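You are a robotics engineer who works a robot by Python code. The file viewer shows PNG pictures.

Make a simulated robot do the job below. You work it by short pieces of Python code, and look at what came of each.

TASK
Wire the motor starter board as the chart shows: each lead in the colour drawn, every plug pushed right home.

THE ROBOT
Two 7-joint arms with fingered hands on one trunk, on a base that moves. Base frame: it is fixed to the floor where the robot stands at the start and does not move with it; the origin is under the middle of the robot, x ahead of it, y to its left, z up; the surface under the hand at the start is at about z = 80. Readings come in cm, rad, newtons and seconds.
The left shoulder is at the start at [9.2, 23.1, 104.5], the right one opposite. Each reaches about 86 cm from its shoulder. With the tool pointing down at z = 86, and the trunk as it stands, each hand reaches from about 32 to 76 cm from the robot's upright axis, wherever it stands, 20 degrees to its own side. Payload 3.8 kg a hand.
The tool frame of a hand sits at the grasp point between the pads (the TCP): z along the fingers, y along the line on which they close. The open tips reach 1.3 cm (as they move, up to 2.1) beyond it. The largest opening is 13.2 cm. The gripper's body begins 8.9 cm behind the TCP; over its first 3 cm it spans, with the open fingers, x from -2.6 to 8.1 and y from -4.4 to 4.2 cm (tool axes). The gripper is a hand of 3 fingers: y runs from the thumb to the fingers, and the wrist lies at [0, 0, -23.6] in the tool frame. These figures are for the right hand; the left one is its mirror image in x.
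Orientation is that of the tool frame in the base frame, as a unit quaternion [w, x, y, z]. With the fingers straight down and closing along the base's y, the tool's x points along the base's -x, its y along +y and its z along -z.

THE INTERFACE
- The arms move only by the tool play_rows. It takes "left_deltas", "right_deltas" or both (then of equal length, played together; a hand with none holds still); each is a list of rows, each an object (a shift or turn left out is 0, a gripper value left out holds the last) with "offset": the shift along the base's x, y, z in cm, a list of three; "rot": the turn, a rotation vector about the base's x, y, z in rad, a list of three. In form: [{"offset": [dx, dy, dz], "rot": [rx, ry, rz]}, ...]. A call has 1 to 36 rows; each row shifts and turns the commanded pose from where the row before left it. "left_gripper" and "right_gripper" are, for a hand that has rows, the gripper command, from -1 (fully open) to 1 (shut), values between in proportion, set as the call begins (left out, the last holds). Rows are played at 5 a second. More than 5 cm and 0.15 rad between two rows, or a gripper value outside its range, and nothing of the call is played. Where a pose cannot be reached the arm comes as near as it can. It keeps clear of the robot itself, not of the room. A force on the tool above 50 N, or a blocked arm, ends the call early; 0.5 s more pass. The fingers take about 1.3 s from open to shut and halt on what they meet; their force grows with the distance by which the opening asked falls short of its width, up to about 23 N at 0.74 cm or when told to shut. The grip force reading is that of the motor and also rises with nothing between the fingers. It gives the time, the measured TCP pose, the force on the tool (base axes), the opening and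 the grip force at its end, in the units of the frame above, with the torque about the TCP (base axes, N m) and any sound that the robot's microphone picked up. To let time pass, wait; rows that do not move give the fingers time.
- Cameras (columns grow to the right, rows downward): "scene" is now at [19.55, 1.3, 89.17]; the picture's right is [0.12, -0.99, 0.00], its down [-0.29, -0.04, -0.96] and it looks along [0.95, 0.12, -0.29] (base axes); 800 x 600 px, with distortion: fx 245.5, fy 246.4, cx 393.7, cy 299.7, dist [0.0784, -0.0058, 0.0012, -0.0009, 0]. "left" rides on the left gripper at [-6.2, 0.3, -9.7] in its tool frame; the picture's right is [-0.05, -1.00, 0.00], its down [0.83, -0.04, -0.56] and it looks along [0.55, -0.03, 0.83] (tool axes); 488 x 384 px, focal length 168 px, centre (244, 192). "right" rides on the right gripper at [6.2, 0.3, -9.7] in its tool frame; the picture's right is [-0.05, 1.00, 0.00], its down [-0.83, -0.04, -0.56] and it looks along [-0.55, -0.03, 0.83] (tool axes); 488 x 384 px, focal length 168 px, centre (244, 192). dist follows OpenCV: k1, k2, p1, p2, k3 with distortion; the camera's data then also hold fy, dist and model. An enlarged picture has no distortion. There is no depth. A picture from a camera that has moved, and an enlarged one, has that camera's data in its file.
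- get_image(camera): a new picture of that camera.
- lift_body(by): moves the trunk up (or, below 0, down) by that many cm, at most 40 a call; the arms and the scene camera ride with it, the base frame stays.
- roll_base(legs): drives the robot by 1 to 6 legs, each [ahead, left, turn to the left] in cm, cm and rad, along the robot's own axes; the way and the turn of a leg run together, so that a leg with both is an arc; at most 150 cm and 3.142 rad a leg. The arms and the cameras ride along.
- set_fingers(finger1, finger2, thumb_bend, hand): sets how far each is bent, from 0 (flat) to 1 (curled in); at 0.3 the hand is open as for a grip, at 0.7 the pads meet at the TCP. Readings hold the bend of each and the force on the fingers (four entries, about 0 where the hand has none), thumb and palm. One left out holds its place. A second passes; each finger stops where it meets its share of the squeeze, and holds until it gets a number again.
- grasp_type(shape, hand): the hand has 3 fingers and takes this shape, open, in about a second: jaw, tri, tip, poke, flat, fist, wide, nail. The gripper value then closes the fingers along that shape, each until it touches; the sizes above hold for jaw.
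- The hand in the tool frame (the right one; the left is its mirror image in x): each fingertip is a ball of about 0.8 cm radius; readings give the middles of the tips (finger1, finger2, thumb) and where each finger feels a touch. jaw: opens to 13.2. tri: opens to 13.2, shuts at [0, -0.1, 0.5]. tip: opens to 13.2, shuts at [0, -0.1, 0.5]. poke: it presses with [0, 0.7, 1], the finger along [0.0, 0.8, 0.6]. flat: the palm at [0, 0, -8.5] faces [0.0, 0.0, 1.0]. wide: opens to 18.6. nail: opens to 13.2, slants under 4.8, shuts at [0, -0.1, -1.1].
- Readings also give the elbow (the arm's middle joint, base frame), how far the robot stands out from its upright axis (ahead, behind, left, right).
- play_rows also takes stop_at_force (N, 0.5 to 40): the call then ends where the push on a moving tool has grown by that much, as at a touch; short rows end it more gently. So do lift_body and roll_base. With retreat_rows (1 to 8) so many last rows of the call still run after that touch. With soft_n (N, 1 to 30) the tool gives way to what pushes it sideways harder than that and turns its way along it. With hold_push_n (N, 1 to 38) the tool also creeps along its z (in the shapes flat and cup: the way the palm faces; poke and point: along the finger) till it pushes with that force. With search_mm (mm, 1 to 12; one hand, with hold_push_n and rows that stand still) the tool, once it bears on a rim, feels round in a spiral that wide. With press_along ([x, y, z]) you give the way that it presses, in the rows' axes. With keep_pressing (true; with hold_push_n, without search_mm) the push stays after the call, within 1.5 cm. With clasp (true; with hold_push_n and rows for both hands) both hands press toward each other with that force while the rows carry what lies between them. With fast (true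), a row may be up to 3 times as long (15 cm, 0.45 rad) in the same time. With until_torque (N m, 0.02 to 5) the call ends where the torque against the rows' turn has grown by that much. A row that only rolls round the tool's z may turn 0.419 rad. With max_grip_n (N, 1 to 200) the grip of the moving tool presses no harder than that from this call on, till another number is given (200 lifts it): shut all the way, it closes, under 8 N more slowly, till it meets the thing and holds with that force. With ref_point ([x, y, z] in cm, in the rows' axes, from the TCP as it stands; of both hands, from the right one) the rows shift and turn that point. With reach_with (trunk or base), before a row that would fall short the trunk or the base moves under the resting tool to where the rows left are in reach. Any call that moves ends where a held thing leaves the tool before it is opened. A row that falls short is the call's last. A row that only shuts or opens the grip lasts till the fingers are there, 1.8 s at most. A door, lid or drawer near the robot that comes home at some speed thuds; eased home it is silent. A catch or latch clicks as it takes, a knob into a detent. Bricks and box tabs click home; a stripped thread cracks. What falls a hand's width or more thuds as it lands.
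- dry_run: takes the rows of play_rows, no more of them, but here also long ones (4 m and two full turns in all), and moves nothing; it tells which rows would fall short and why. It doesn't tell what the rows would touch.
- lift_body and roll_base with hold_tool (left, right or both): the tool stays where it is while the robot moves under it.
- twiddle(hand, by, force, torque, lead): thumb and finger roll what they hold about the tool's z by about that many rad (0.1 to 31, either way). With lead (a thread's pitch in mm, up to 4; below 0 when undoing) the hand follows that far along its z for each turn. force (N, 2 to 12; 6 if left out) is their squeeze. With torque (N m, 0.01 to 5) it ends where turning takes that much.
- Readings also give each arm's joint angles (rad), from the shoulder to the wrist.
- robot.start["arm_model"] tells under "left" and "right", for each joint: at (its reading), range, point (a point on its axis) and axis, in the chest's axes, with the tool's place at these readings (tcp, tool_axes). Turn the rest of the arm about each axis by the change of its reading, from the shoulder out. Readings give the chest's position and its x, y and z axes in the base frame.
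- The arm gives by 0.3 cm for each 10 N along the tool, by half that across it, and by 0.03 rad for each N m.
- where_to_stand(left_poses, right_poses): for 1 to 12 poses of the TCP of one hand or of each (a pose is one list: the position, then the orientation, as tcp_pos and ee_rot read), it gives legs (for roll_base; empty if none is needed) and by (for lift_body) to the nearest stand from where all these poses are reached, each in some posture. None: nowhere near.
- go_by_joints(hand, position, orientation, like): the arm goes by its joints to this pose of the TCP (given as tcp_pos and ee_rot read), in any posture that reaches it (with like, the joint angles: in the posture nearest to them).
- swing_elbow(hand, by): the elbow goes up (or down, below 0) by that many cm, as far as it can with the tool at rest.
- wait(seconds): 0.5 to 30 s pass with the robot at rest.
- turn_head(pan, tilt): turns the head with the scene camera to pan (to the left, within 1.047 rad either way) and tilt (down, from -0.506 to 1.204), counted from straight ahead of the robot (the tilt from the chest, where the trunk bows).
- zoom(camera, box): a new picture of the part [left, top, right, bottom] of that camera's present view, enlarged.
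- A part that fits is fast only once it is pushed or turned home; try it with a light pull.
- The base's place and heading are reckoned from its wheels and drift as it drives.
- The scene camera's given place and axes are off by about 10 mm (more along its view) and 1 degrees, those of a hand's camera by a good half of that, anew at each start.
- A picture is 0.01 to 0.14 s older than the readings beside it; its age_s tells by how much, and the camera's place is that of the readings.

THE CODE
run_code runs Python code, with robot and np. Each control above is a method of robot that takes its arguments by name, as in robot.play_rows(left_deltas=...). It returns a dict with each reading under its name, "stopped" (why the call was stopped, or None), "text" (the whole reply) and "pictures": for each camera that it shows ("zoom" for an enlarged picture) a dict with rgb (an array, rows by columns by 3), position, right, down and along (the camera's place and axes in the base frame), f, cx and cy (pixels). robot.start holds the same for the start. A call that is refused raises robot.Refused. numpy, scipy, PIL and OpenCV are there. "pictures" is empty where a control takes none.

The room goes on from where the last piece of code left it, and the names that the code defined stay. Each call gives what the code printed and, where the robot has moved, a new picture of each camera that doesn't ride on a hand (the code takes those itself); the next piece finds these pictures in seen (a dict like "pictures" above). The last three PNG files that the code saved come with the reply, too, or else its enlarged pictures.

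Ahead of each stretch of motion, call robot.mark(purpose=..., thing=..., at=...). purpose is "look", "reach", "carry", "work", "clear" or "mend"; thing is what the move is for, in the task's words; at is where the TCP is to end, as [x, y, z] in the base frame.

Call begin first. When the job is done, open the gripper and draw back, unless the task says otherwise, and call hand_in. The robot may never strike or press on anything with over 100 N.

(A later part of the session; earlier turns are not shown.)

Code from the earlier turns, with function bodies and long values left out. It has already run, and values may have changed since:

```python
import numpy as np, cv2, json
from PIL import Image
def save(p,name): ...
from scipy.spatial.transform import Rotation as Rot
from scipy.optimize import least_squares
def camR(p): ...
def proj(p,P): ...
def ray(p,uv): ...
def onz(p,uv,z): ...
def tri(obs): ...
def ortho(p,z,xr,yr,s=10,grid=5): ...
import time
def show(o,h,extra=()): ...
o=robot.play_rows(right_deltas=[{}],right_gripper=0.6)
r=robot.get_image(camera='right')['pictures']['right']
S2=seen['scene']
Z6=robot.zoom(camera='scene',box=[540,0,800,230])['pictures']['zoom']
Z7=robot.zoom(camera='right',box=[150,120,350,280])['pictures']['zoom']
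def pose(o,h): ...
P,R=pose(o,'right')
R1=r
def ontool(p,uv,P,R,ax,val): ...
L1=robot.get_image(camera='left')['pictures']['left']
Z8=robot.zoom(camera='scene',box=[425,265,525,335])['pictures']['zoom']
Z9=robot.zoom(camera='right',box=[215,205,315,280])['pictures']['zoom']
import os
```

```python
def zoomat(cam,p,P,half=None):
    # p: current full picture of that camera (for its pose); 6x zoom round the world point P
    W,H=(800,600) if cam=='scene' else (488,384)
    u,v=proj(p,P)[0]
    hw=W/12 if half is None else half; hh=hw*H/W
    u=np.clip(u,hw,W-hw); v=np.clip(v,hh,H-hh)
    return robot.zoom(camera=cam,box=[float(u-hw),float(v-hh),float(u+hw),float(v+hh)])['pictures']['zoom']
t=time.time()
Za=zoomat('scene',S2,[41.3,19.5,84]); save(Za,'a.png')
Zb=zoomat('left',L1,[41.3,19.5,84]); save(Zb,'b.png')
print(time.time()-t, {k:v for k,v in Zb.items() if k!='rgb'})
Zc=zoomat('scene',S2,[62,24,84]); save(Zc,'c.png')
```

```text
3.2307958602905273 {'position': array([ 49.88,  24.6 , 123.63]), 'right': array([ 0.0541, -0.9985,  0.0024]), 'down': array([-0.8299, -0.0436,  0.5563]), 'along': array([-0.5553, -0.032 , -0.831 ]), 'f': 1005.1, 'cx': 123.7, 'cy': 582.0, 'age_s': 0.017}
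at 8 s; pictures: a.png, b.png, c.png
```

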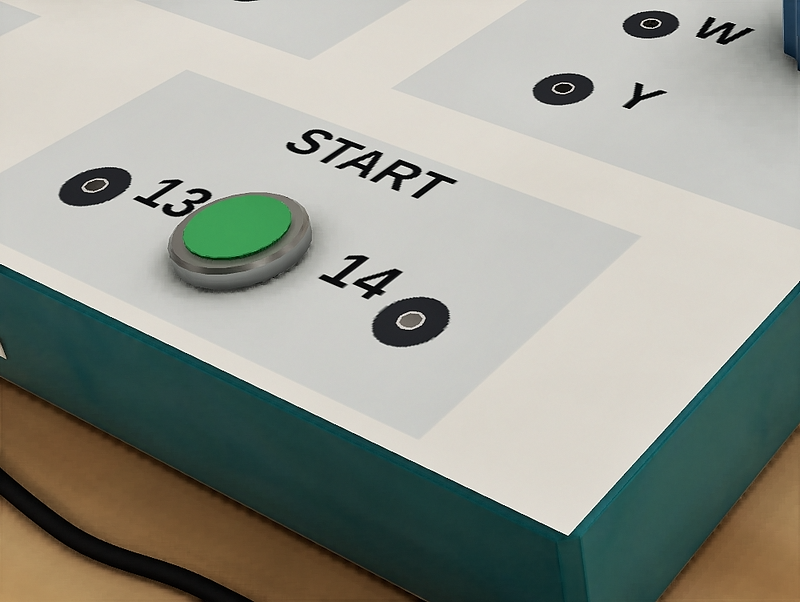

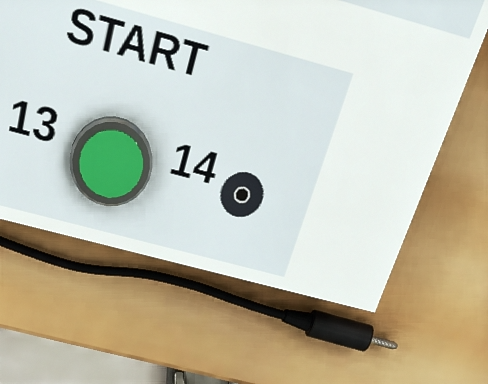

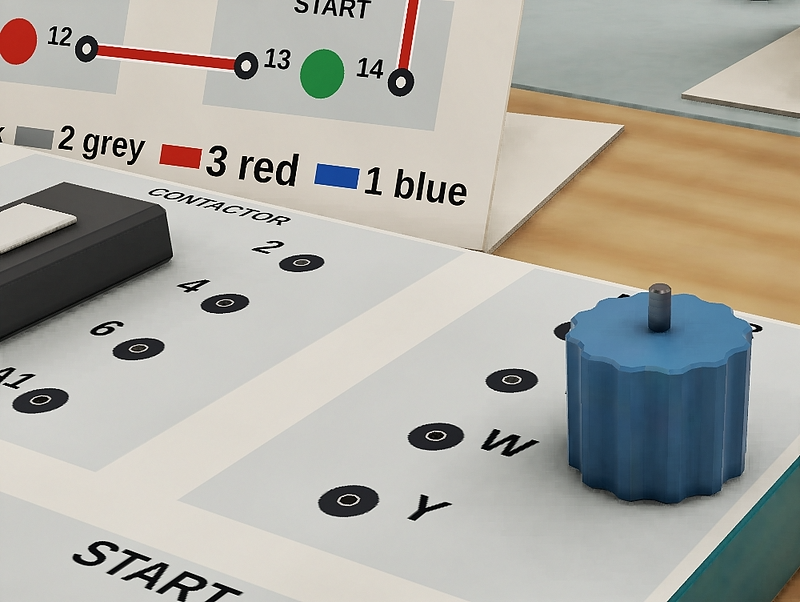

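```python
SK={'14':(0,0),'13':(10,0),'12':(21,0),'11':(31,0),'24V':(42.5,0),'0V':(42.5,4.5),'N':(42.5,9),'L3':(42.5,13),'L2':(42.5,17),'L1':(42.5,21),
    'A2':(27.5,9),'5':(27.5,13),'3':(27.5,17),'1':(27.5,21),'A1':(14.5,9),'6':(14.5,13),'4':(14.5,17),'2':(14.5,21),'Y':(3,9),'W':(3,13),'V':(3,17),'U':(3,21)}
BOARD=np.array([41.3,19.5,84.0,np.radians(-10.7)])
def b2w(u,v,h=0,B=None):
    B=BOARD if B is None else B
    c,s=np.cos(B[3]),np.sin(B[3])
    return np.array([B[0]+c*v-s*u,B[1]+s*v+c*u,B[2]+h])
def w2b(P,B=None):
    B=BOARD if B is None else B
    c,s=np.cos(B[3]),np.sin(B[3]); d=np.array(P)-B[:3]
    return np.array([-s*d[0]+c*d[1],c*d[0]+s*d[1],d[2]])
def sock(n,B=None): return b2w(*SK[n],0,B)
def patch(p,P,half=2.6,s=30):
    g=np.arange(half,-half-1e-9,-1/s); X,Y=np.meshgrid(P[0]+g,P[1]+g,indexing='ij')
    uv=proj(p,np.stack([X.ravel(),Y.ravel(),np.full(X.size,P[2])],1)).astype(np.float32)
    return cv2.remap(np.asarray(p['rgb']).astype(np.uint8),uv[:,0].reshape(X.shape),uv[:,1].reshape(X.shape),cv2.INTER_LINEAR,borderValue=(128,128,128)),g
from scipy.ndimage import map_coordinates, gaussian_filter
def find_sock(p,P,half=2.8,s=30,rad=0.82):
    im,g=patch(p,P,half,s); G=im.astype(np.float32).mean(2)
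    n=int(1.1*s); yy,xx=np.mgrid[-n:n+1,-n:n+1]/s; rr=np.hypot(xx,yy)
    T=(rr>rad).astype(np.float32)
    M=cv2.matchTemplate(G,T,cv2.TM_CCOEFF_NORMED); i,j=np.unravel_index(M.argmax(),M.shape); sc=M.max()
    c=np.array([i+n,j+n],float); Gs=gaussian_filter(G,0.8)
    ang=np.linspace(0,2*np.pi,72,endpoint=False); rs=np.arange(0.55*s,1.15*s,0.25)
    for it in range(2):
        pts=[]
        for a in ang:
            d=np.array([np.cos(a),np.sin(a)]); v=map_coordinates(Gs,(c[:,None]+d[:,None]*rs),order=1,mode='nearest')
            gr=np.gradient(v); k=gr.argmax()
            if gr[k]>0.8: 
                w=np.clip(gr[max(0,k-8):k+9]-0.5*gr[k],0,None); pts.append(c+d*(rs[max(0,k-8):k+9]*w).sum()/w.sum())
        if len(pts)<25: return None
        pts=np.array(pts)
        f=least_squares(lambda x:np.hypot(*(pts-x[:2]).T)-x[2],[c[0],c[1],rad*s],loss='cauchy',f_scale=0.5); c=f.x[:2]
    inl=(np.abs(f.fun)<1.3).sum()/72
    Q=np.array([P[0]+half-c[0]/s,P[1]+half-c[1]/s,P[2]])
    vis=im.copy(); cv2.circle(vis,(int(round(c[1])),int(round(c[0]))),int(round(f.x[2])),(0,255,0),1)
    return dict(P=Q,uv=proj(p,Q)[0],score=float(sc),inl=float(inl),rad=f.x[2]/s,vis=vis)
def nopic(p): return {k:v for k,v in p.items() if k!='rgb'}
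def camdir(p,uv): return camR(p)@ray(p,uv)
OBS=[]; tiles=[]
def tile(ims,n=8):
    ims=list(ims)
    while len(ims)%n: ims.append(np.zeros_like(ims[0]))
    return np.vstack([np.hstack(ims[i:i+n]) for i in range(0,len(ims),n)])
R1=robot.get_image(camera='right')['pictures']['right']
for cam,p,names in [('scene',S2,['14','13','12','11','24V','0V','N','L3','L2','L1','A2','A1','6','4','2','Y','W','V']),('left',L1,['14','13','12','11','24V','0V','A2','A1','6','Y','W','V']),('right',R1,['14','13','A1','Y','6','4','W'])]:
    for n in names:
        Z=zoomat(cam,p,sock(n)); d=find_sock(Z,sock(n))
        if d is None: print(cam,n,'none'); continue
        print(cam,n,np.round(w2b(d['P']),2),round(d['score'],2),round(d['inl'],2),round(d['rad'],3))
        cv2.putText(d['vis'],cam[0]+n,(2,14),0,0.5,(255,0,0),1); tiles.append(d['vis'])
        if d['inl']>0.6: OBS.append(dict(cam=cam,p=nopic(Z),uv=d['uv'],name=n,stand=0,rad=d['rad']))
Image.fromarray(tile(tiles)).save('a.png')
```

```text
scene 14 [-0.76 -0.31  0.  ] 0.9 1.0 0.79
scene 13 [ 9.15 -0.13  0.  ] 0.92 1.0 0.79
scene 12 [20.07  0.08  0.  ] 0.91 1.0 0.79
scene 11 [30.    0.26  0.  ] 0.89 1.0 0.791
scene 24V [42.92  0.51  0.  ] 0.92 1.0 0.794
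scene 0V [42.75  4.93  0.  ] 0.92 1.0 0.793
scene N [42.57  9.35  0.  ] 0.93 0.99 0.789
scene L3 [42.43 13.27  0.  ] 0.93 0.99 0.791
scene L2 [42.27 17.17  0.  ] 0.91 0.93 0.789
scene L1 [42.13 21.07  0.  ] 0.91 0.92 0.786
scene A2 [26.22  9.04  0.  ] 0.88 1.0 0.788
scene A1 [13.36  8.79  0.  ] 0.91 1.0 0.787
scene 6 [13.25 12.71  0.  ] 0.91 1.0 0.785
scene 4 [13.13 16.61  0.  ] 0.92 1.0 0.786
scene 2 [13.02 20.5   0.  ] 0.91 1.0 0.784
scene Y [1.99 8.58 0.  ] 0.91 1.0 0.786
scene W [ 1.89 12.49  0.  ] 0.91 1.0 0.785
scene V [ 1.79 16.39  0.  ] 0.91 1.0 0.784
left 14 [ 0.07 -0.11  0.  ] 0.94 1.0 0.805
left 13 [10.23 -0.09  0.  ] 0.94 1.0 0.808
left 12 [21.47 -0.06  0.  ] 0.94 1.0 0.812
left 11 [31.74 -0.04  0.  ] 0.95 1.0 0.816
left 24V none
left 0V none
left A2 [28.12  9.15  0.  ] 0.95 1.0 0.817
left A1 [14.79  9.09  0.  ] 0.95 1.0 0.812
left 6 [14.77 13.18  0.  ] 0.95 1.0 0.814
left Y [3.07 9.04 0.  ] 0.94 1.0 0.808
left W [ 3.04 13.11  0.  ] 0.94 1.0 0.81
left V [ 3.03 17.18  0.  ] 0.94 1.0 0.811
right 14 [ 0.07 -0.19  0.  ] 0.95 1.0 0.824
right 13 [10.38 -0.25  0.  ] 0.94 1.0 0.824
right A1 [15.23  9.06  0.  ] 0.94 1.0 0.827
right Y [3.33 9.13 0.  ] 0.94 1.0 0.827
right 6 [15.32 13.23  0.  ] 0.94 1.0 0.829
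right 4 [15.41 17.41  0.  ] 0.93 1.0 0.831
right W [ 2.79 14.59  0.  ] 0.46 0.29 0.734
at 8 s; pictures: a.png
```

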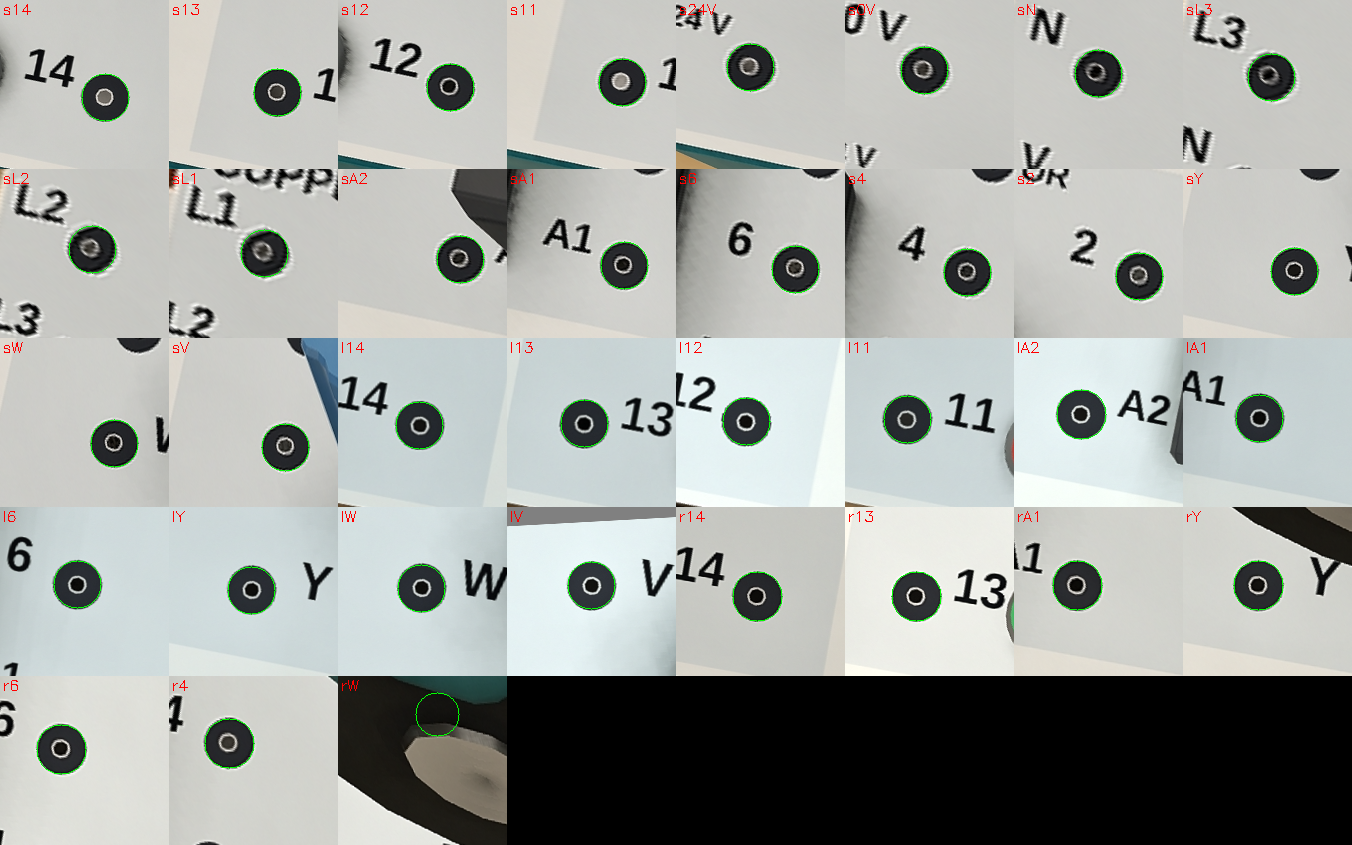

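```python
for n in ('24V','0V','N','L3','L2','L1'): SK[n]=(44.0,SK[n][1])
CAL={c:np.zeros(6) for c in ('scene','left','right')}
def corr(p,cam,cal=None):
    x=CAL[cam] if cal is None else cal
    q=dict(p); M=camR(p); U,_,Vt=np.linalg.svd(M); M=U@Vt
    q['position']=np.array(p['position'],float)+x[:3]@M
    M2=Rot.from_rotvec(x[3:]).as_matrix().T@M
    q['right'],q['down'],q['along']=M2
    return q
STANDS={0:np.array([41.3,19.5,np.radians(-10.7)])}; BZ=84.5; BSC=1.0
def bundle(verbose=True,fixscale=False):
    global BZ,BSC,BOARD
    ks=sorted(STANDS); cams=['scene','left','right']
    x0=np.r_[np.concatenate([CAL[c] for c in cams]),BZ,BSC,np.concatenate([STANDS[k] for k in ks])]
    def res(x):
        out=[]
        for ob in OBS:
            i=cams.index(ob['cam']); p=corr(ob['p'],ob['cam'],x[6*i:6*i+6]); s=x[20+3*ks.index(ob['stand']):][:3]
            P=b2w(SK[ob['name']][0]*x[19],SK[ob['name']][1]*x[19],0,[s[0],s[1],x[18],s[2]])
            d=ray(p,ob['uv']); e=np.cross(P-p['position'],d)
            out+=list(e/0.03)
        for i,c in enumerate(cams):
            k=1.0 if c=='scene' else 0.55
            out+=list(x[6*i:6*i+3]/(0.7*k))+list(x[6*i+3:6*i+6]/(0.012*k))
        out.append((x[19]-1)/(0.0001 if fixscale else 0.05))
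        return np.array(out)
    f=least_squares(res,x0,loss='soft_l1',f_scale=2.0); x=f.x
    for i,c in enumerate(cams): CAL[c]=x[6*i:6*i+6]
    BZ,BSC=x[18],x[19]
    for j,k in enumerate(ks): STANDS[k]=x[20+3*j:23+3*j]
    s=STANDS[ks[-1]]; BOARD=np.array([s[0],s[1],BZ,s[2]])
    sd=np.sqrt(np.diag(np.linalg.inv(f.jac.T@f.jac)))
    if verbose:
        for i,c in enumerate(cams): print(c,np.round(CAL[c][:3],2),np.round(np.degrees(CAL[c][3:]),2),'sd',np.round(sd[6*i:6*i+3],2),np.round(np.degrees(sd[6*i+3:6*i+6]),2))
        print('BZ',round(BZ,2),round(sd[18],2),'scale',round(BSC,4),round(sd[19],4),'board',np.round(BOARD[:2],2),np.round(np.degrees(BOARD[3]),2),np.round(sd[-3:],2))
        e=np.linalg.norm(f.fun[:3*len(OBS)].reshape(-1,3),axis=1)*0.03; print('err rms',np.sqrt((e**2).mean()).round(3),'max',e.max().round(3))
    return f
for n in ('24V','0V'):
    Z=zoomat('left',L1,sock(n)); d=find_sock(Z,sock(n)); print(d and d['inl'])
    if d and d['inl']>0.8: OBS.append(dict(cam='left',p=nopic(Z),uv=d['uv'],name=n,stand=0,rad=d['rad']))
f=bundle()
f=bundle(fixscale=True)
print(np.round(np.linalg.norm(f.fun[:3*len(OBS)].reshape(-1,3),axis=1)*0.03,3))
```

```text
1.0
1.0
scene [ 0.2  -0.31 -0.59] [ 0.32 -0.66 -0.68] sd [0.28 0.37 0.3 ] [0.06 0.23 0.15]
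left [-0.03  0.07 -0.02] [-0.24  0.49  0.17] sd [0.33 0.3  0.31] [0.25 0.17 0.23]
right [ 0.06 -0.03  0.26] [ 0.56 -0.24  0.36] sd [0.33 0.29 0.29] [0.18 0.22 0.26]
BZ 84.11 0.51 scale 1.0167 0.0133 board [41.01 19.23] -10.81 [0.29 0.3  0.  ]
err rms 0.004 max 0.012
scene [ 0.18 -0.63 -0.45] [ 0.32 -0.66 -0.68] sd [0.3  0.28 0.28] [0.06 0.24 0.15]
left [0.21 0.17 0.17] [-0.29  0.49  0.17] sd [0.29 0.29 0.28] [0.25 0.17 0.23]
right [0.31 0.08 0.27] [ 0.56 -0.22  0.37] sd [0.28 0.28 0.29] [0.18 0.22 0.26]
BZ 84.66 0.28 scale 1.0 0.0001 board [40.94 19.06] -10.81 [0.28 0.28 0.  ]
err rms 0.004 max 0.011
[0.002 0.002 0.001 0.001 0.002 0.001 0.001 0.    0.002 0.002 0.001 0.001
 0.001 0.003 0.001 0.001 0.001 0.002 0.007 0.003 0.002 0.001 0.001 0.002
 0.001 0.002 0.003 0.003 0.005 0.011 0.004 0.006 0.003 0.01  0.001 0.004]
at 8 s; pictures: 068_zoom.png, 069_zoom.png
```

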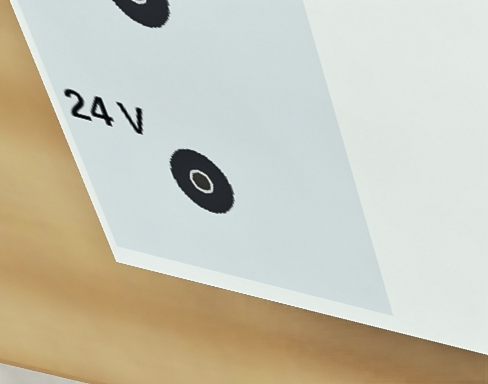

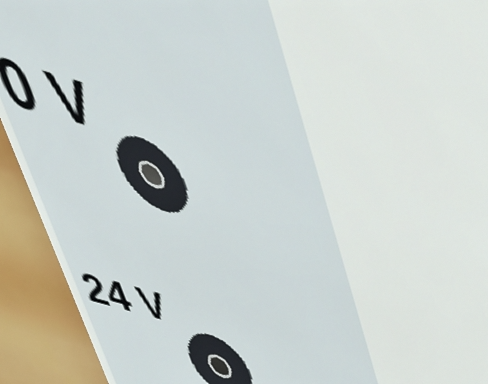

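```python
Pp=np.array([34.3,13.2,80.7])
Za=corr(zoomat('scene',S2,Pp),'scene'); Zb=corr(zoomat('left',L1,Pp),'left'); Zc=corr(zoomat('right',R1,Pp),'right')
save(Za,'a.png')
def crop(p,P,half=110,k=4):
    u,v=proj(p,P)[0]; u0,v0=int(round(u))-half,int(round(v))-half
    M=np.array([[k,0,-k*u0],[0,k,-k*v0]],float)
    q=dict(p); q['rgb']=cv2.warpAffine(np.asarray(p['rgb']).astype(np.uint8),M,(2*half*k,2*half*k),flags=cv2.INTER_CUBIC)
    q['f']=p['f']*k; q['cx']=(p['cx']-u0)*k; q['cy']=(p['cy']-v0)*k
    if 'fy' in p: q['fy']=p['fy']*k
    return q
Cb=crop(Zb,Pp,90,4); Cc=crop(Zc,Pp,120,3); save(Cb,'b.png'); save(Cc,'c.png')
```

```text
at 8 s; pictures: a.png, b.png, c.png
```

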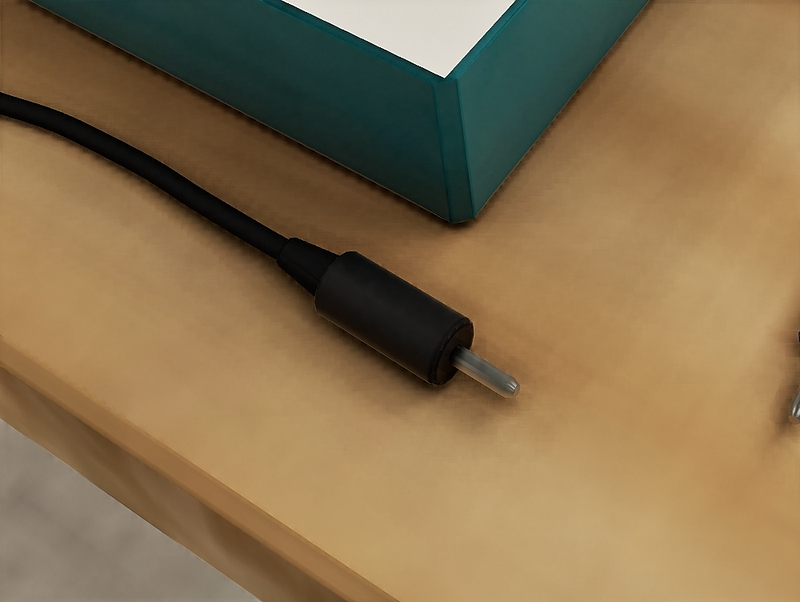

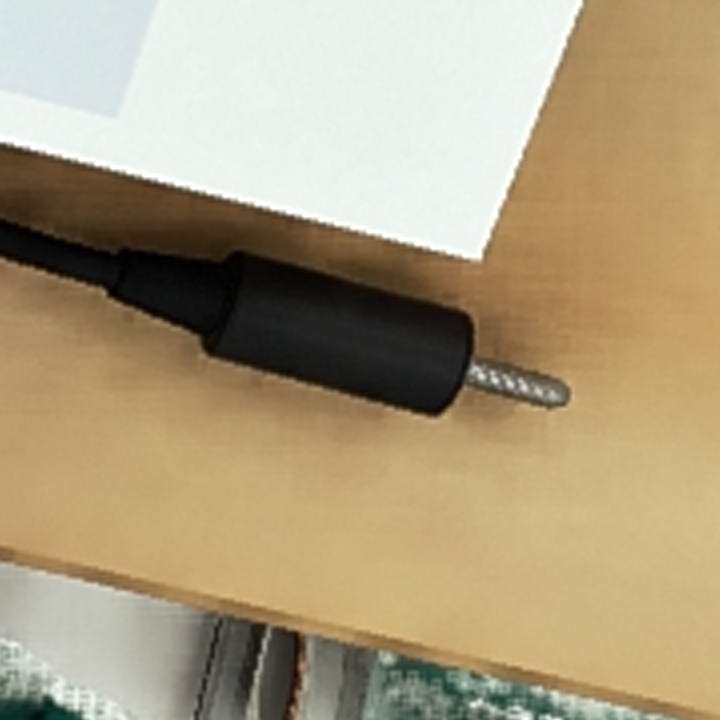

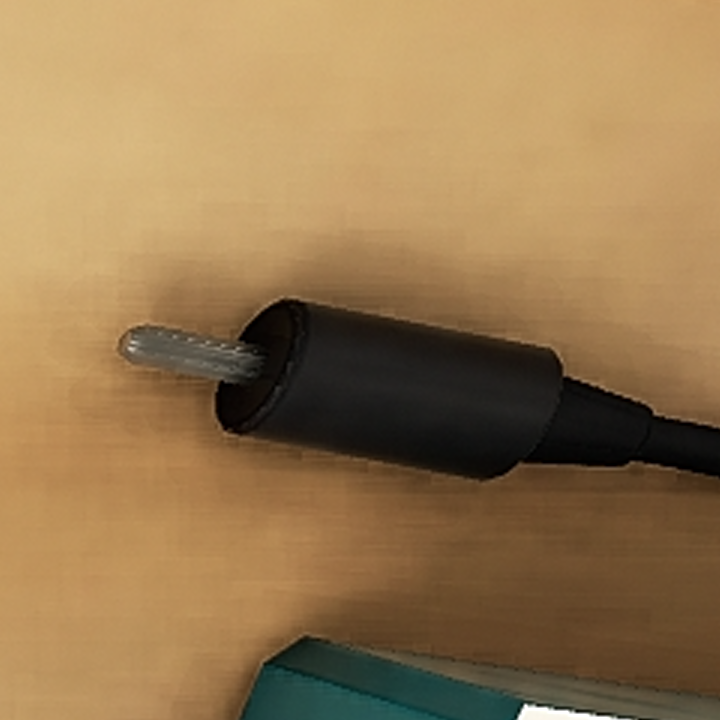

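```python
PD=dict(Rb=0.7,Lb=3.0,Lp=1.5,Rp=0.2,Lr=1.3)
def unit(v): v=np.array(v,float); return v/np.linalg.norm(v)
def sil(F,a,C,D=None):
    # outline points (3D) and outward directions of a plug: F front face centre, a axis to the pin, C camera
    D=PD if D is None else D
    w=C-F; wa=w@a; wp=w-wa*a; dist=np.linalg.norm(wp); e1=wp/dist; e2=np.cross(a,e1)
    pts=[];nrm=[];tag=[]
    def side(r,ss,t):
        c=r/dist; s_=np.sqrt(1-c*c)
        for sg in (1,-1):
            n=c*e1+sg*s_*e2
            for s in ss: pts.append(F+a*s+r*n); nrm.append(n); tag.append(t)
    side(D['Rb'],np.linspace(-D['Lb']+0.15,-0.15,14),0)
    side(D['Rp'],np.linspace(0.25,D['Lp']-0.25,8),1)
    for s,sg,t in ((0,1,2),(-D['Lb'],-1,3)):
        vis=(wa-s)*sg>0   # is this end face seen?
        for ph in np.radians([-70,-58,-46,-34,-22,-10,10,22,34,46,58,70]):
            n=(np.cos(ph)*e1*(-1 if vis else 1)+np.sin(ph)*e2)
            if vis and abs(np.sin(ph))*D['Rb']<(0.27 if t==2 else 0.55): pts.append(F+a*s+(D['Rb']-0.03)*n); nrm.append(n); tag.append(-1); continue
            pts.append(F+a*s+(D['Rb']-0.03)*n); nrm.append(a*sg*np.cos(ph)**2+n*abs(np.sin(ph))); tag.append(t)
    ca=abs(wa-D['Lp'])/np.hypot(wa-D['Lp'],dist)
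    for k in (-0.06,0,0.06): pts.append(F+a*D['Lp']+e2*k+e1*0.09*(-1 if wa>D['Lp'] else 1)); nrm.append(a); tag.append(4)
    return np.array(pts),np.array(nrm),np.array(tag)
def seg_hit(C,P,A,B,r):
    # does the sight line C->P (many P) pass within r of segment AB before it reaches P?
    d1=P-C; d2=B-A; w=C-A
    a=(d1*d1).sum(1); b=d1@d2; c=d2@d2+1e-9; d=d1@w; e=d2@w
    den=a*c-b*b; t=np.clip((a*e-b*d)/np.where(den<1e-9,1e-9,den),0,1)
    s=np.clip((t*b-d)/a,0,1); t=np.clip((s*b+e)/c,0,1); s=np.clip((t*b-d)/a,0,1)
    return np.linalg.norm(C+d1*s[:,None]-A-d2*t[:,None],axis=1)<r
def fit_plug(views,F,a,caps=(),dims=False,ranges=(0.35,0.2,0.1,0.06,0.05),prior=None):
    F=np.array(F,float); a=unit(a); D=dict(PD)
    ims=[]
    for p in views:
        im=np.sqrt(np.asarray(p['rgb']).astype(np.float32)+4)*16
        ims.append(np.stack([gaussian_filter(im[...,c],0.9) for c in range(3)],0))
    for rg in ranges:
        data=[]
        for p,im in zip(views,ims):
            C=np.array(p['position']); P,N,T=sil(F,a,C,D); ok=T>=0
            for A,B,r in caps: ok&=~seg_hit(C,P,A,B,r)
            pin=(T==1)|(T==4)
            ok&=~(pin&seg_hit(C,P,F-a*(D['Lb']-0.3),F-a*0.55,D['Rb']+0.06))
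            if (C-F)@a>0: ok&=~(pin&seg_hit(C,C+(P-C)*1.5,F-a*(D['Lb']-0.3),F-a*0.55,D['Rb']+0.06)&False)
            uv=proj(p,P); n=proj(p,P+N*0.02)-uv; n/=np.linalg.norm(n,axis=1)[:,None]+1e-9
            sc=p['f']/((F-C)@np.array(p['along'])); tg=np.stack([-n[:,1],n[:,0]],1)
            H,W=im.shape[1:]; ok&=(uv[:,0]>3)&(uv[:,0]<W-3)&(uv[:,1]>3)&(uv[:,1]<H-3)
            tgt=np.zeros_like(uv); wt=np.zeros(len(uv))
            for i in np.where(ok)[0]:
                r_=min(rg,0.17) if T[i]==1 else rg
                ts=np.arange(-max(r_*sc,2.0),max(r_*sc,2.0)+0.01,0.25)
                v=0
                for k in (-1,0,1):
                    q=uv[i]+tg[i]*k*0.04*sc+ts[:,None]*n[i]
                    v=v+np.stack([map_coordinates(im[c],[q[:,1],q[:,0]],order=1,mode='nearest') for c in range(3)],1)/3
                g=np.gradient(v,axis=0)*4; gl=g.mean(1); gm=np.sqrt(((g-gl[:,None])**2).sum(1)*3+gl**2)
                k=(gm*np.exp(-0.5*(ts/ts[-1])**2)).argmax()
                if gm[k]<2.0 or k==0 or k==len(ts)-1: continue
                sl=slice(max(0,k-5),k+6); w=np.clip(gm[sl]-0.6*gm[k],0,None)
                tgt[i]=uv[i]+n[i]*(ts[sl]*w).sum()/w.sum(); wt[i]=min(1,gm[k]/8)
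            data.append((p,C,tgt,n,wt,sc))
        b1=unit(np.cross(a,[0.3,0.5,0.81])); b2=np.cross(a,b1)
        def unpack(x):
            D2=dict(D)
            if dims: D2['Rb']+=x[5];D2['Lb']+=x[6];D2['Lp']+=x[7];D2['Rp']+=x[8]
            return F+x[:3],unit(a+b1*x[3]+b2*x[4]),D2
        def res(x):
            F2,a2,D2=unpack(x); out=[]
            for p,C,tgt,n,wt,sc in data:
                P,_,_=sil(F2,a2,C,D2); m=wt>0
                out.append((((proj(p,P)-tgt)*n).sum(1)*wt)[m])
            out.append(x[:3]/1.0); out.append(x[3:5]/0.3)
            if prior is not None: out.append(np.atleast_1d(prior(F2,a2)))
            return np.concatenate(out)
        f=least_squares(res,np.zeros(9 if dims else 5),loss='cauchy',f_scale=max(0.7,rg*8))
        F,a,D=unpack(f.x)
    n=sum((d[4]>0).sum() for d in data); rms=np.median(np.abs(f.fun[:n])) if n else 9
    return dict(F=F,a=a,D=D,n=[int((d[4]>0).sum()) for d in data],med=float(rms),data=data,tip=F+a*D['Lp'])
def draw_plug(p,F,a,D=None,size=440,half=3.6,extra=()):
    C=np.array(p['position']); M=F-a*0.9
    sc=p['f']/((M-C)@np.array(p['along'])); hp=max(8,int(half*sc)); k=size/(2*hp)
    u,v=proj(p,M)[0]; A=np.array([[k,0,-k*(u-hp)],[0,k,-k*(v-hp)]])
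    im=cv2.warpAffine(np.asarray(p['rgb']).astype(np.uint8),A,(size,size),flags=cv2.INTER_CUBIC)
    P,N,T=sil(F,a,C,D)
    for q in proj(p,P[T>=0]): cv2.circle(im,tuple(np.round((A@np.r_[q,1])).astype(int).tolist()),1,(0,255,0),-1)
    for E in extra:
        q=proj(p,E)[0]; cv2.drawMarker(im,tuple(np.round((A@np.r_[q,1])).astype(int).tolist()),(255,0,255),0,8,1)
    return im
tip,e=tri([(Za,(515,389)),(Cb,(570,396)),(Cc,(120,345))]); rear,e2=tri([(Za,(284,249)),(Cb,(113,272)),(Cc,(645,436))])
print(tip,e,rear,e2,np.linalg.norm(tip-rear))
a=unit(tip-rear); g=fit_plug([Za,Zb,Zc],tip-a*1.5,a,dims=True)
print({k:g[k] for k in ('F','a','D','n','med')})
Image.fromarray(np.hstack([draw_plug(p,g['F'],g['a'],g['D']) for p in (Za,Zb,Zc)])).save('a.png')
```

```text
[34.01296941 10.82493569 80.73558379] [0.04, 0.01, 0.03] [35.13923038 16.13087544 80.77697656] [0.02, 0.03, 0.03] 5.424313211791762
{'F': array([34.28450011, 12.18858544, 80.70940667]), 'a': array([-2.12049887e-01, -9.77258831e-01, -1.48532135e-04]), 'D': {'Rb': np.float64(0.5860805059399844), 'Lb': np.float64(2.876162513400913), 'Lp': np.float64(1.3014548494066949), 'Rp': np.float64(0.16771525305493817), 'Lr': 1.3}, 'n': [63, 61, 60], 'med': 0.2753646431975742}
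at 8 s; pictures: a.png
```

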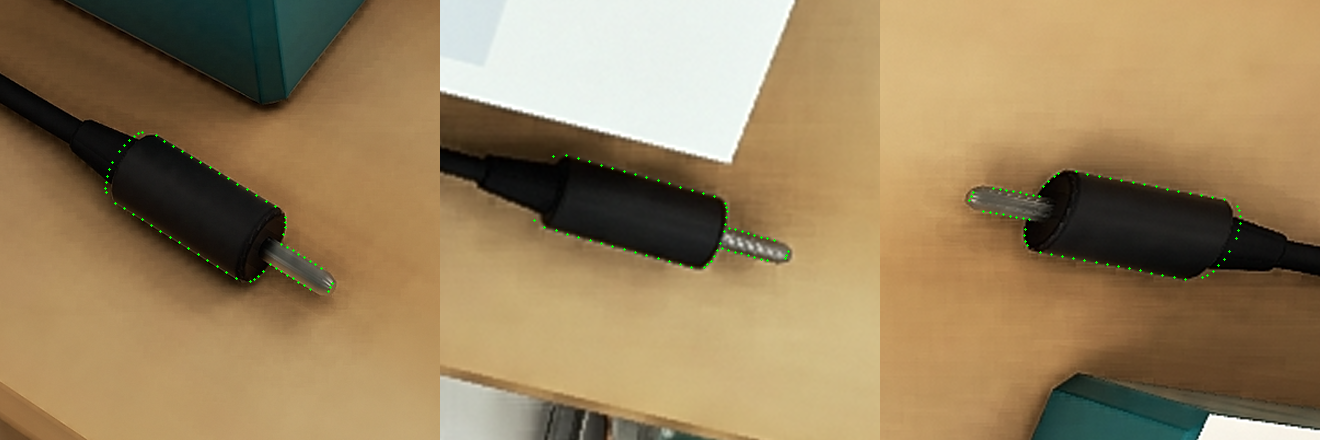

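```python
PD.update(Rb=0.6,Lb=2.7,Lp=1.4,Rp=0.18)
g=fit_plug([Za,Zb,Zc],g['F'],g['a'],dims=True,ranges=(0.2,0.12,0.08,0.05,0.05))
print({k:g[k] for k in ('F','a','D','n','med')})
Image.fromarray(np.hstack([draw_plug(p,g['F'],g['a'],g['D'],size=500,half=2.8) for p in (Za,Zb,Zc)])).save('a.png')
print('corner',tri([(Za,(446,78)),(Cb,(482,260)),(Cc,(527,704))]), w2b(tri([(Za,(446,78)),(Cb,(482,260)),(Cc,(527,704))])[0]))
```

```text
{'F': array([34.28441529, 12.18728762, 80.71181367]), 'a': array([-0.21385262, -0.97685875, -0.00374651]), 'D': {'Rb': np.float64(0.5851500604774634), 'Lb': np.float64(2.7494975364100167), 'Lp': np.float64(1.302130118768563), 'Rp': np.float64(0.1679420507582097), 'Lr': 1.3}, 'n': [67, 59, 67], 'med': 0.2119055501006797}
corner (array([36.77824114, 13.22439575, 84.66178346]), [0.02, 0.01, 0.03]) [-6.51638143e+00 -2.99420693e+00  6.06529140e-03]
at 8 s; pictures: a.png
```

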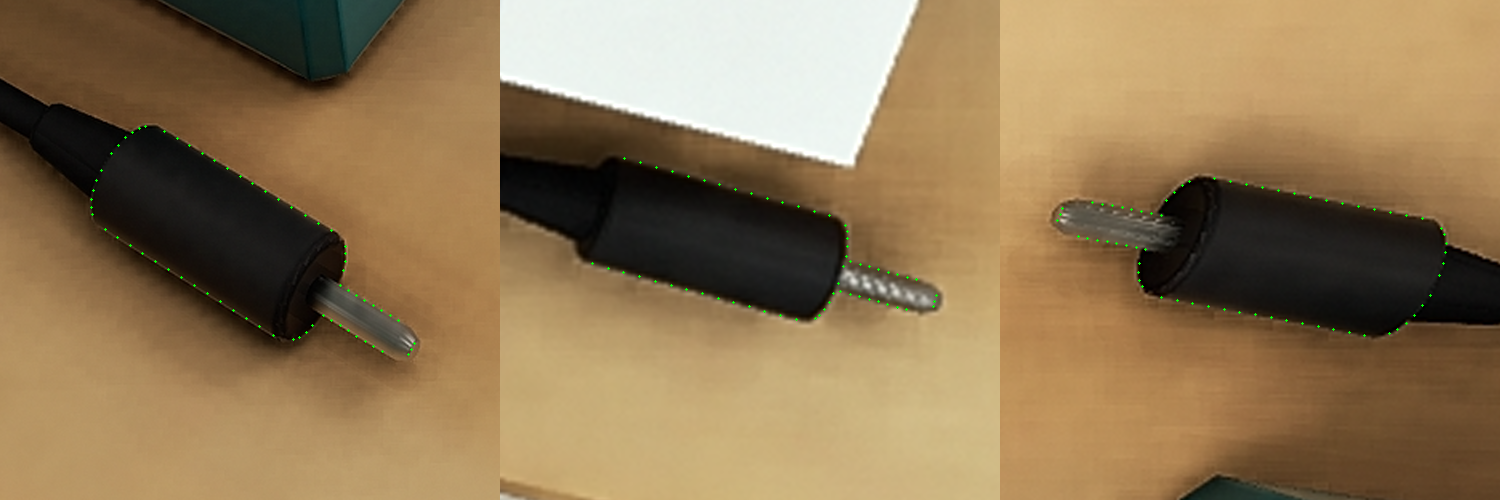

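```python
PD.update(Rb=0.588,Lb=2.78,Lp=1.37,Rp=0.17)
import mujoco
def grip_frame(theta,skew,roll=0):
    # plug axis a, 'up' n and sideways w in tool axes (right hand), angles in degrees
    th,sk=np.radians(theta),np.radians(skew)
    e=np.array([np.cos(sk),np.sin(sk),0]); w=np.array([-np.sin(sk),np.cos(sk),0]); z=np.array([0,0,1.])
    a=np.sin(th)*z+np.cos(th)*e; n=-np.cos(th)*z+np.sin(th)*e
    r=np.radians(roll); return a, n*np.cos(r)+w*np.sin(r), w*np.cos(r)-n*np.sin(r)
def toy(theta,skew,cx,mu=1.0,condim=4,f1=11,f2=11,table=True,s_grip=1.8,roll=0,push=0,y1=None):
    a,n,w=grip_frame(theta,skew,roll)
    c=np.array([cx,0,0.45]); 
    tips=np.array([[1.2,1.9,0.45],[-1.2,1.9,0.45],[0,-1.9,0.45]])
    if table:
        hs=[(np.array(t)-c)@n for t in ([-1.2,1.27,.45],[0,-1.27,.45])]; c=c+n*(min(hs)-0.22)
    F=c+a*s_grip; S=0.01
    v=lambda x:' '.join('%.6f'%(k*S) for k in x)
    fing=''
    for i,t in enumerate(tips):
        sg=np.sign(t[1]); fing+=f'<body pos="{v(t)}" gravcomp="1"><joint name="j{i}" type="slide" axis="0 {-sg} 0" damping="400" armature="0.2" range="0 0.013"/><geom type="capsule" size="0.008" fromto="0 0 0 {v([0,sg*1.15,-2.45])}" contype="2" conaffinity="1" friction="{mu} 0.004 0.0001" condim="{condim}" priority="1" solref="0.01 1" solimp="0.9 0.97 0.002"/></body>'
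    xml=f'''<mujoco><option timestep="0.001" cone="elliptic" impratio="10" integrator="implicitfast" gravity="{' '.join(str(-9.81*k*table) for k in n)}"/><worldbody>
    <geom name="tb" type="plane" size="1 1 1" pos="{v(c-n*(0.6 if table else 30))}" zaxis="{' '.join(map(str,n))}" contype="4" conaffinity="1" friction="0.5"/>{fing}
    <body name="p" pos="{v(F)}" zaxis="{' '.join(map(str,a))}"><joint type="free" damping="0.001" armature="0.00001"/><geom type="cylinder" size="0.006 0.014" pos="0 0 -0.014" mass="0.012" contype="1" conaffinity="6" friction="0.5"/></body></worldbody>
    <actuator><motor joint="j0"/><motor joint="j1"/><motor joint="j2"/></actuator></mujoco>'''
    m=mujoco.MjModel.from_xml_string(xml); d=mujoco.MjData(m); out=[]
    def rep():
        A=d.xmat[-1].reshape(3,3)[:,2]; Fp=d.xpos[-1]/S
        out.append('th %3.0f sk %4.0f F %s q %s'%(np.degrees(np.arcsin(A[2])),np.degrees(np.arctan2(A[1],A[0])),np.round(Fp,1),np.round(d.qpos[:3]/S,2)))
    def step(N):
        for k in range(N):
            yf=d.qpos[1]; 
            d.ctrl[:]=[f1,f2,0]
            d.ctrl[2]=np.clip((0.0063-d.qpos[2])*30000,-30,30)
            mujoco.mj_step(m,d)
    step(900); 
    m.geom_pos[0]-=n*0.1; step(600); rep()
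    if push:
        A=d.xmat[-1].reshape(3,3)[:,2].copy()
        for k in range(10): d.xfrc_applied[-1,:3]=-A*push*(k+1)/10; step(60)
        rep()
    return ' | '.join(out)
for mu in (0.7,1.0,1.5):
    print('mu',mu)
    print(' skew55 2pt ',toy(55,25.4,-0.6,mu,f1=0,push=12))
    print(' skew55 3pt ',toy(55,25.4,-0.6,mu,push=12))
    print(' skew45 3pt ',toy(45,25.4,-0.6,mu,push=12))
    print(' skew35 3pt ',toy(35,20,-0.6,mu,push=12))
    for th in (20,30): print(' table sym',th,toy(th,0,0,mu,s_grip=1.4,roll=th*0.35,push=12))
    for th in (30,45,60,75): print(' air sym',th,toy(th,0,0,mu,table=False,s_grip=1.5,push=12))
```

```text
mu 0.7
 skew55 2pt  th  54 sk   33 F [-0.   0.   2.2] q [0.   1.35 0.61] | th  55 sk   25 F [0.1 0.3 2.1] q [0.   0.05 0.13]
 skew55 3pt  th  54 sk   33 F [-0.   0.   2.2] q [1.41 1.35 0.61] | th  55 sk   25 F [0.1 0.3 2.1] q [0.05 0.05 0.13]
 skew45 3pt  th  44 sk   33 F [0.2 0.2 2.1] q [1.41 1.35 0.61] | th  45 sk   25 F [0.3 0.4 2. ] q [0.05 0.05 0.14]
 skew35 3pt  th  34 sk   34 F [0.3 0.3 2. ] q [1.41 1.38 0.62] | th  35 sk   20 F [0.5 0.4 1.9] q [0.05 0.05 0.13]
 table sym 20 th  20 sk    0 F [ 0.6 -0.3  2.9] q [0.16 0.16 0.42] | th  20 sk    0 F [ 1.1 -0.1  1.4] q [0.03 0.03 0.08]
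 table sym 30 th  31 sk   33 F [0.5 0.3 2. ] q [1.41 1.38 0.62] | th  30 sk    0 F [ 0.6 -0.2  2.2] q [0.1  0.1  0.28]
 air sym 30 th  30 sk    0 F [1.3 0.  1.2] q [0.1  0.1  0.27] | th  30 sk    0 F [-5894.7     0.  -3402.8] q [1.4  1.4  0.63]
 air sym 45 th  45 sk    0 F [1.1 0.  1.5] q [0.1  0.1  0.27] | th  45 sk    0 F [-4813.      0.  -4812.5] q [1.4  1.4  0.63]
 air sym 60 th  60 sk    0 F [0.8 0.  1.7] q [0.03 0.03 0.09] | th  60 sk    0 F [-3403.3     0.  -5894.2] q [1.4  1.4  0.63]
 air sym 75 th  75 sk    0 F [0.4 0.  1.9] q [0.16 0.16 0.45] | th  75 sk    0 F [-1675.4     0.  -6252.1] q [1.4  1.4  0.63]
mu 1.0
 skew55 2pt  th  54 sk   33 F [-0.  -0.   2.2] q [0.   1.35 0.61] | th  55 sk   25 F [0.1 0.3 2.1] q [0.   0.05 0.12]
 skew55 3pt  th  54 sk   33 F [-0.  -0.   2.2] q [1.41 1.35 0.61] | th  55 sk   25 F [0.1 0.3 2.1] q [0.05 0.05 0.12]
 skew45 3pt  th  44 sk   33 F [0.2 0.2 2.1] q [1.41 1.36 0.61] | th  45 sk   25 F [0.3 0.4 2. ] q [0.05 0.05 0.14]
 skew35 3pt  th  34 sk   34 F [0.3 0.3 2. ] q [1.41 1.38 0.62] | th  35 sk   20 F [0.6 0.4 1.8] q [0.05 0.05 0.12]
 table sym 20 th  28 sk   32 F [0.6 0.3 2. ] q [1.41 1.39 0.63] | th  20 sk    0 F [ 0.9 -0.1  2. ] q [0.1  0.1  0.28]
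 table sym 30 th  31 sk   34 F [0.5 0.3 2. ] q [1.41 1.38 0.62] | th  30 sk    0 F [ 0.6 -0.2  2.2] q [0.1  0.1  0.28]
 air sym 30 th  30 sk    0 F [1.3 0.  1.2] q [0.1  0.1  0.27] | th  30 sk    0 F [-5894.7     0.  -3402.8] q [1.4  1.4  0.63]
 air sym 45 th  45 sk    0 F [1.1 0.  1.5] q [0.1  0.1  0.27] | th  45 sk    0 F [-4813.      0.  -4812.5] q [1.4  1.4  0.63]
 air sym 60 th  60 sk    0 F [0.8 0.  1.7] q [0.03 0.03 0.09] | th  60 sk    0 F [-3403.3     0.  -5894.2] q [1.4  1.4  0.63]
 air sym 75 th  75 sk    0 F [0.4 0.  1.9] q [0.16 0.16 0.45] | th  75 sk    0 F [-1675.4     0.  -6252.1] q [1.4  1.4  0.63]
mu 1.5
 skew55 2pt  th  54 sk   33 F [-0.1 -0.   2.2] q [0.   1.35 0.61] | th  55 sk   25 F [0.1 0.3 2.1] q [0.   0.04 0.12]
 skew55 3pt  th  54 sk   33 F [-0.1 -0.   2.2] q [1.41 1.35 0.61] | th  55 sk   25 F [0.1 0.3 2.1] q [0.04 0.04 0.12]
 skew45 3pt  th  45 sk   33 F [0.2 0.1 2.1] q [1.41 1.36 0.61] | th  45 sk   25 F [0.1 0.3 2.2] q [0.09 0.09 0.24]
 skew35 3pt  th  35 sk   34 F [0.3 0.2 2. ] q [1.41 1.38 0.62] | th  35 sk   20 F [0.5 0.4 1.9] q [0.05 0.05 0.13]
 table sym 20 th  29 sk   32 F [0.6 0.3 2.1] q [1.41 1.39 0.63] | th  20 sk    0 F [ 0.9 -0.1  2. ] q [0.1  0.1  0.28]
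 table sym 30 th  32 sk   34 F [0.4 0.3 2.1] q [1.41 1.38 0.62] | th  30 sk    0 F [ 0.6 -0.2  2.2] q [0.1  0.1  0.28]
 air sym 30 th  30 sk    0 F [1.3 0.  1.2] q [0.1  0.1  0.27] | th  30 sk    0 F [-5894.7     0.  -3402.8] q [1.4  1.4  0.63]
 air sym 45 th  45 sk    0 F [1.1 0.  1.5] q [0.1  0.1  0.27] | th  45 sk    0 F [-4813.      0.  -4812.5] q [1.4  1.4  0.63]
 air sym 60 th  60 sk    0 F [0.8 0.  1.7] q [0.03 0.03 0.09] | th  60 sk    0 F [-3403.3     0.  -5894.2] q [1.4  1.4  0.63]
 air sym 75 th  75 sk    0 F [0.4 0.  1.9] q [0.16 0.16 0.45] | th  75 sk    0 F [-1675.4     0.  -6252.1] q [1.4  1.4  0.63]
at 8 s; pictures: none, as the robot has not moved
```

```python
def toy(theta,skew,cx,mu=1.0,condim=4,f1=11,f2=11,table=True,s_grip=1.8,roll=0,push=0,tors=0.003):
    a,n,w=grip_frame(theta,skew,roll)
    c=np.array([cx,0,0.45]); 
    tips=np.array([[1.2,1.9,0.45],[-1.2,1.9,0.45],[0,-1.9,0.45]])
    if table:
        hs=[(np.array(t)-c)@n for t in ([-1.2,1.27,.45],[0,-1.27,.45])]; c=c+n*(min(hs)-0.22)
    F=c+a*s_grip; S=0.01
    v=lambda x:' '.join('%.6f'%(k*S) for k in x)
    fing=''
    for i,t in enumerate(tips):
        sg=np.sign(t[1]); fing+=f'<body pos="{v(t)}" gravcomp="1"><joint name="j{i}" type="slide" axis="0 {-sg} 0" damping="300" armature="0.5" range="0 0.0125"/><geom type="capsule" size="0.008" fromto="0 0 0 {v([0,sg*1.15,-2.45])}" contype="2" conaffinity="1" friction="{mu} {tors*mu} 0.0001" condim="{condim}" priority="1" solref="0.004 1" solimp="0.95 0.98 0.002"/></body>'
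    xml=f'''<mujoco><option timestep="0.0005" cone="elliptic" impratio="10" noslip_iterations="3" integrator="implicitfast" gravity="{' '.join(str(-9.81*k*table) for k in n)}"/><worldbody>
    <body mocap="true" pos="{v(c-n*(0.6 if table else 30))}"><geom name="tb" type="plane" size="1 1 1" zaxis="{' '.join(map(str,n))}" contype="4" conaffinity="1" friction="0.5"/></body>{fing}
    <body name="p" pos="{v(F)}" zaxis="{' '.join(map(str,a))}"><joint type="free" damping="0.0002" armature="0.00001"/><geom type="cylinder" size="0.006 0.014" pos="0 0 -0.014" mass="0.012" contype="1" conaffinity="6" friction="0.5"/></body></worldbody>
    <actuator><motor joint="j0"/><motor joint="j1"/><motor joint="j2"/></actuator></mujoco>'''
    m=mujoco.MjModel.from_xml_string(xml); d=mujoco.MjData(m); out=[]
    def rep():
        A=d.xmat[-1].reshape(3,3)[:,2]; Fp=d.xpos[-1]/S
        out.append('th %3.0f sk %4.0f F %s q %s'%(np.degrees(np.arcsin(A[2])),np.degrees(np.arctan2(A[1],A[0])),np.round(Fp,1),np.round(d.qpos[:3]/S,2)) if np.abs(Fp).max()<5 else 'LOST')
    def step(N):
        for k in range(N):
            r=min(1,0.35+d.time/1.2)
            d.ctrl[:]=[f1*r,f2*r,np.clip((min(0.0068,d.time*0.015)-d.qpos[2])*30000,-30,30)]
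            mujoco.mj_step(m,d)
            if np.abs(d.xpos[-1]).max()>0.06: return
    step(2400); 
    d.mocap_pos[0]-=n*0.1; step(1000); rep()
    if push and out[0]!='LOST':
        A=d.xmat[-1].reshape(3,3)[:,2].copy()
        for k in range(10): d.xfrc_applied[-1,:3]=-A*push*(k+1)/10; step(100)
        rep()
    return ' | '.join(out)
for mu in (0.7,1.0,1.5):
    print('mu',mu)
    print(' skew55 2pt ',toy(55,25.4,-0.6,mu,f1=0,push=12))
    print(' skew55 3pt ',toy(55,25.4,-0.6,mu,push=12))
    print(' skew45 3pt ',toy(45,25.4,-0.6,mu,push=12))
    print(' skew35 3pt ',toy(35,20,-0.6,mu,push=12))
    for th in (20,30): print(' table sym',th,toy(th,0,0,mu,s_grip=1.4,roll=th*0.35,push=12))
    for th in (30,45,60,75): print(' air sym',th,toy(th,0,0,mu,table=False,s_grip=1.5,push=12))
```

```text
mu 0.7
 skew55 2pt  th  55 sk   27 F [0.2 0.3 2.1] q [0.   0.82 0.64] | th  55 sk   27 F [0.2 0.3 2.1] q [0.   0.84 0.63]
 skew55 3pt  th  55 sk   27 F [0.2 0.3 2.1] q [1.31 0.82 0.64] | th  55 sk   27 F [0.2 0.3 2.1] q [1.31 0.84 0.63]
 skew45 3pt  th  45 sk   27 F [0.4 0.4 1.9] q [1.31 0.82 0.64] | th  45 sk   27 F [0.4 0.4 1.9] q [1.31 0.85 0.63]
 skew35 3pt  th  35 sk   23 F [0.6 0.4 1.7] q [1.31 0.85 0.64] | th  36 sk   24 F [0.6 0.4 1.7] q [1.31 0.88 0.63]
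 table sym 20 th  19 sk    4 F [ 1.2 -0.   1.4] q [0.93 0.74 0.61] | LOST
 table sym 30 th  35 sk   18 F [0.7 0.3 1.8] q [1.31 0.84 0.64] | th  37 sk   23 F [0.6 0.4 1.8] q [1.31 0.88 0.63]
 air sym 30 th  30 sk   -1 F [ 1.3 -0.   1.2] q [0.71 0.69 0.61] | th  30 sk   -1 F [ 1.3 -0.   1.2] q [0.72 0.69 0.61]
 air sym 45 th  45 sk    2 F [1.  0.  1.5] q [0.88 0.8  0.61] | th  45 sk    2 F [1.  0.  1.5] q [0.9  0.78 0.61]
 air sym 60 th  60 sk    3 F [0.7 0.  1.8] q [1.14 0.94 0.61] | th  60 sk    3 F [0.7 0.  1.8] q [1.16 0.94 0.61]
 air sym 75 th  75 sk    1 F [0.4 0.  1.9] q [1.17 1.14 0.61] | th  75 sk   -1 F [ 0.4 -0.   1.9] q [1.15 1.17 0.61]
mu 1.0
 skew55 2pt  th  55 sk   27 F [0.2 0.3 2.1] q [0.   0.82 0.64] | th  55 sk   27 F [0.2 0.3 2.1] q [0.   0.84 0.63]
 skew55 3pt  th  55 sk   27 F [0.2 0.3 2.1] q [1.31 0.82 0.64] | th  55 sk   27 F [0.2 0.3 2.1] q [1.31 0.84 0.63]
 skew45 3pt  th  45 sk   27 F [0.4 0.4 1.9] q [1.31 0.82 0.64] | th  45 sk   27 F [0.4 0.4 1.9] q [1.31 0.85 0.63]
 skew35 3pt  th  36 sk   26 F [0.6 0.5 1.7] q [1.31 0.85 0.64] | th  36 sk   26 F [0.6 0.4 1.7] q [1.31 0.88 0.63]
 table sym 20 th  20 sk    1 F [ 1.2 -0.   1.4] q [0.92 0.67 0.61] | th  20 sk    1 F [ 1.2 -0.1  1.3] q [0.92 0.65 0.61]
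 table sym 30 th  32 sk    6 F [0.8 0.  1.7] q [1.29 0.76 0.63] | th  35 sk   15 F [0.7 0.2 1.8] q [1.31 0.83 0.64]
 air sym 30 th  30 sk   -1 F [ 1.3 -0.   1.2] q [0.71 0.69 0.61] | th  30 sk   -1 F [ 1.3 -0.   1.2] q [0.72 0.69 0.61]
 air sym 45 th  45 sk   -0 F [ 1.  -0.   1.5] q [0.87 0.78 0.61] | th  45 sk   -1 F [ 1.  -0.   1.5] q [0.89 0.76 0.61]
 air sym 60 th  60 sk    1 F [0.7 0.  1.8] q [1.07 0.96 0.61] | th  60 sk    1 F [0.7 0.  1.8] q [1.09 0.94 0.61]
 air sym 75 th  75 sk    0 F [0.4 0.  1.9] q [1.15 1.14 0.61] | th  75 sk   -0 F [ 0.4 -0.   1.9] q [1.15 1.15 0.61]
mu 1.5
 skew55 2pt  th  55 sk   28 F [0.2 0.3 2.1] q [0.   0.82 0.64] | th  55 sk   27 F [0.2 0.3 2.1] q [0.   0.85 0.63]
 skew55 3pt  th  55 sk   28 F [0.2 0.3 2.1] q [1.31 0.82 0.64] | th  55 sk   27 F [0.2 0.3 2.1] q [1.31 0.85 0.63]
 skew45 3pt  th  45 sk   28 F [0.4 0.4 1.9] q [1.31 0.82 0.64] | th  45 sk   27 F [0.4 0.4 1.9] q [1.31 0.85 0.63]
 skew35 3pt  th  36 sk   26 F [0.6 0.5 1.7] q [1.31 0.85 0.64] | th  36 sk   26 F [0.6 0.5 1.7] q [1.31 0.88 0.63]
 table sym 20 th  20 sk    1 F [ 1.2 -0.   1.4] q [0.92 0.66 0.61] | th  20 sk    1 F [ 1.2 -0.1  1.3] q [0.92 0.65 0.61]
 table sym 30 th  32 sk    5 F [ 0.9 -0.   1.7] q [1.26 0.75 0.61] | th  32 sk    5 F [ 0.9 -0.   1.7] q [1.26 0.76 0.61]
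 air sym 30 th  30 sk   -1 F [ 1.3 -0.   1.2] q [0.71 0.69 0.61] | th  30 sk   -1 F [ 1.3 -0.   1.2] q [0.72 0.68 0.61]
 air sym 45 th  45 sk    0 F [1.  0.  1.5] q [0.86 0.77 0.61] | th  45 sk   -0 F [ 1.  -0.   1.5] q [0.88 0.76 0.61]
 air sym 60 th  60 sk    0 F [0.7 0.  1.8] q [1.05 0.95 0.61] | th  60 sk   -0 F [ 0.7 -0.   1.8] q [1.07 0.94 0.61]
 air sym 75 th  75 sk   -0 F [0.4 0.  1.9] q [1.13 1.14 0.61] | th  75 sk   -0 F [0.4 0.  1.9] q [1.13 1.15 0.61]
at 8 s; pictures: none, as the robot has not moved
```

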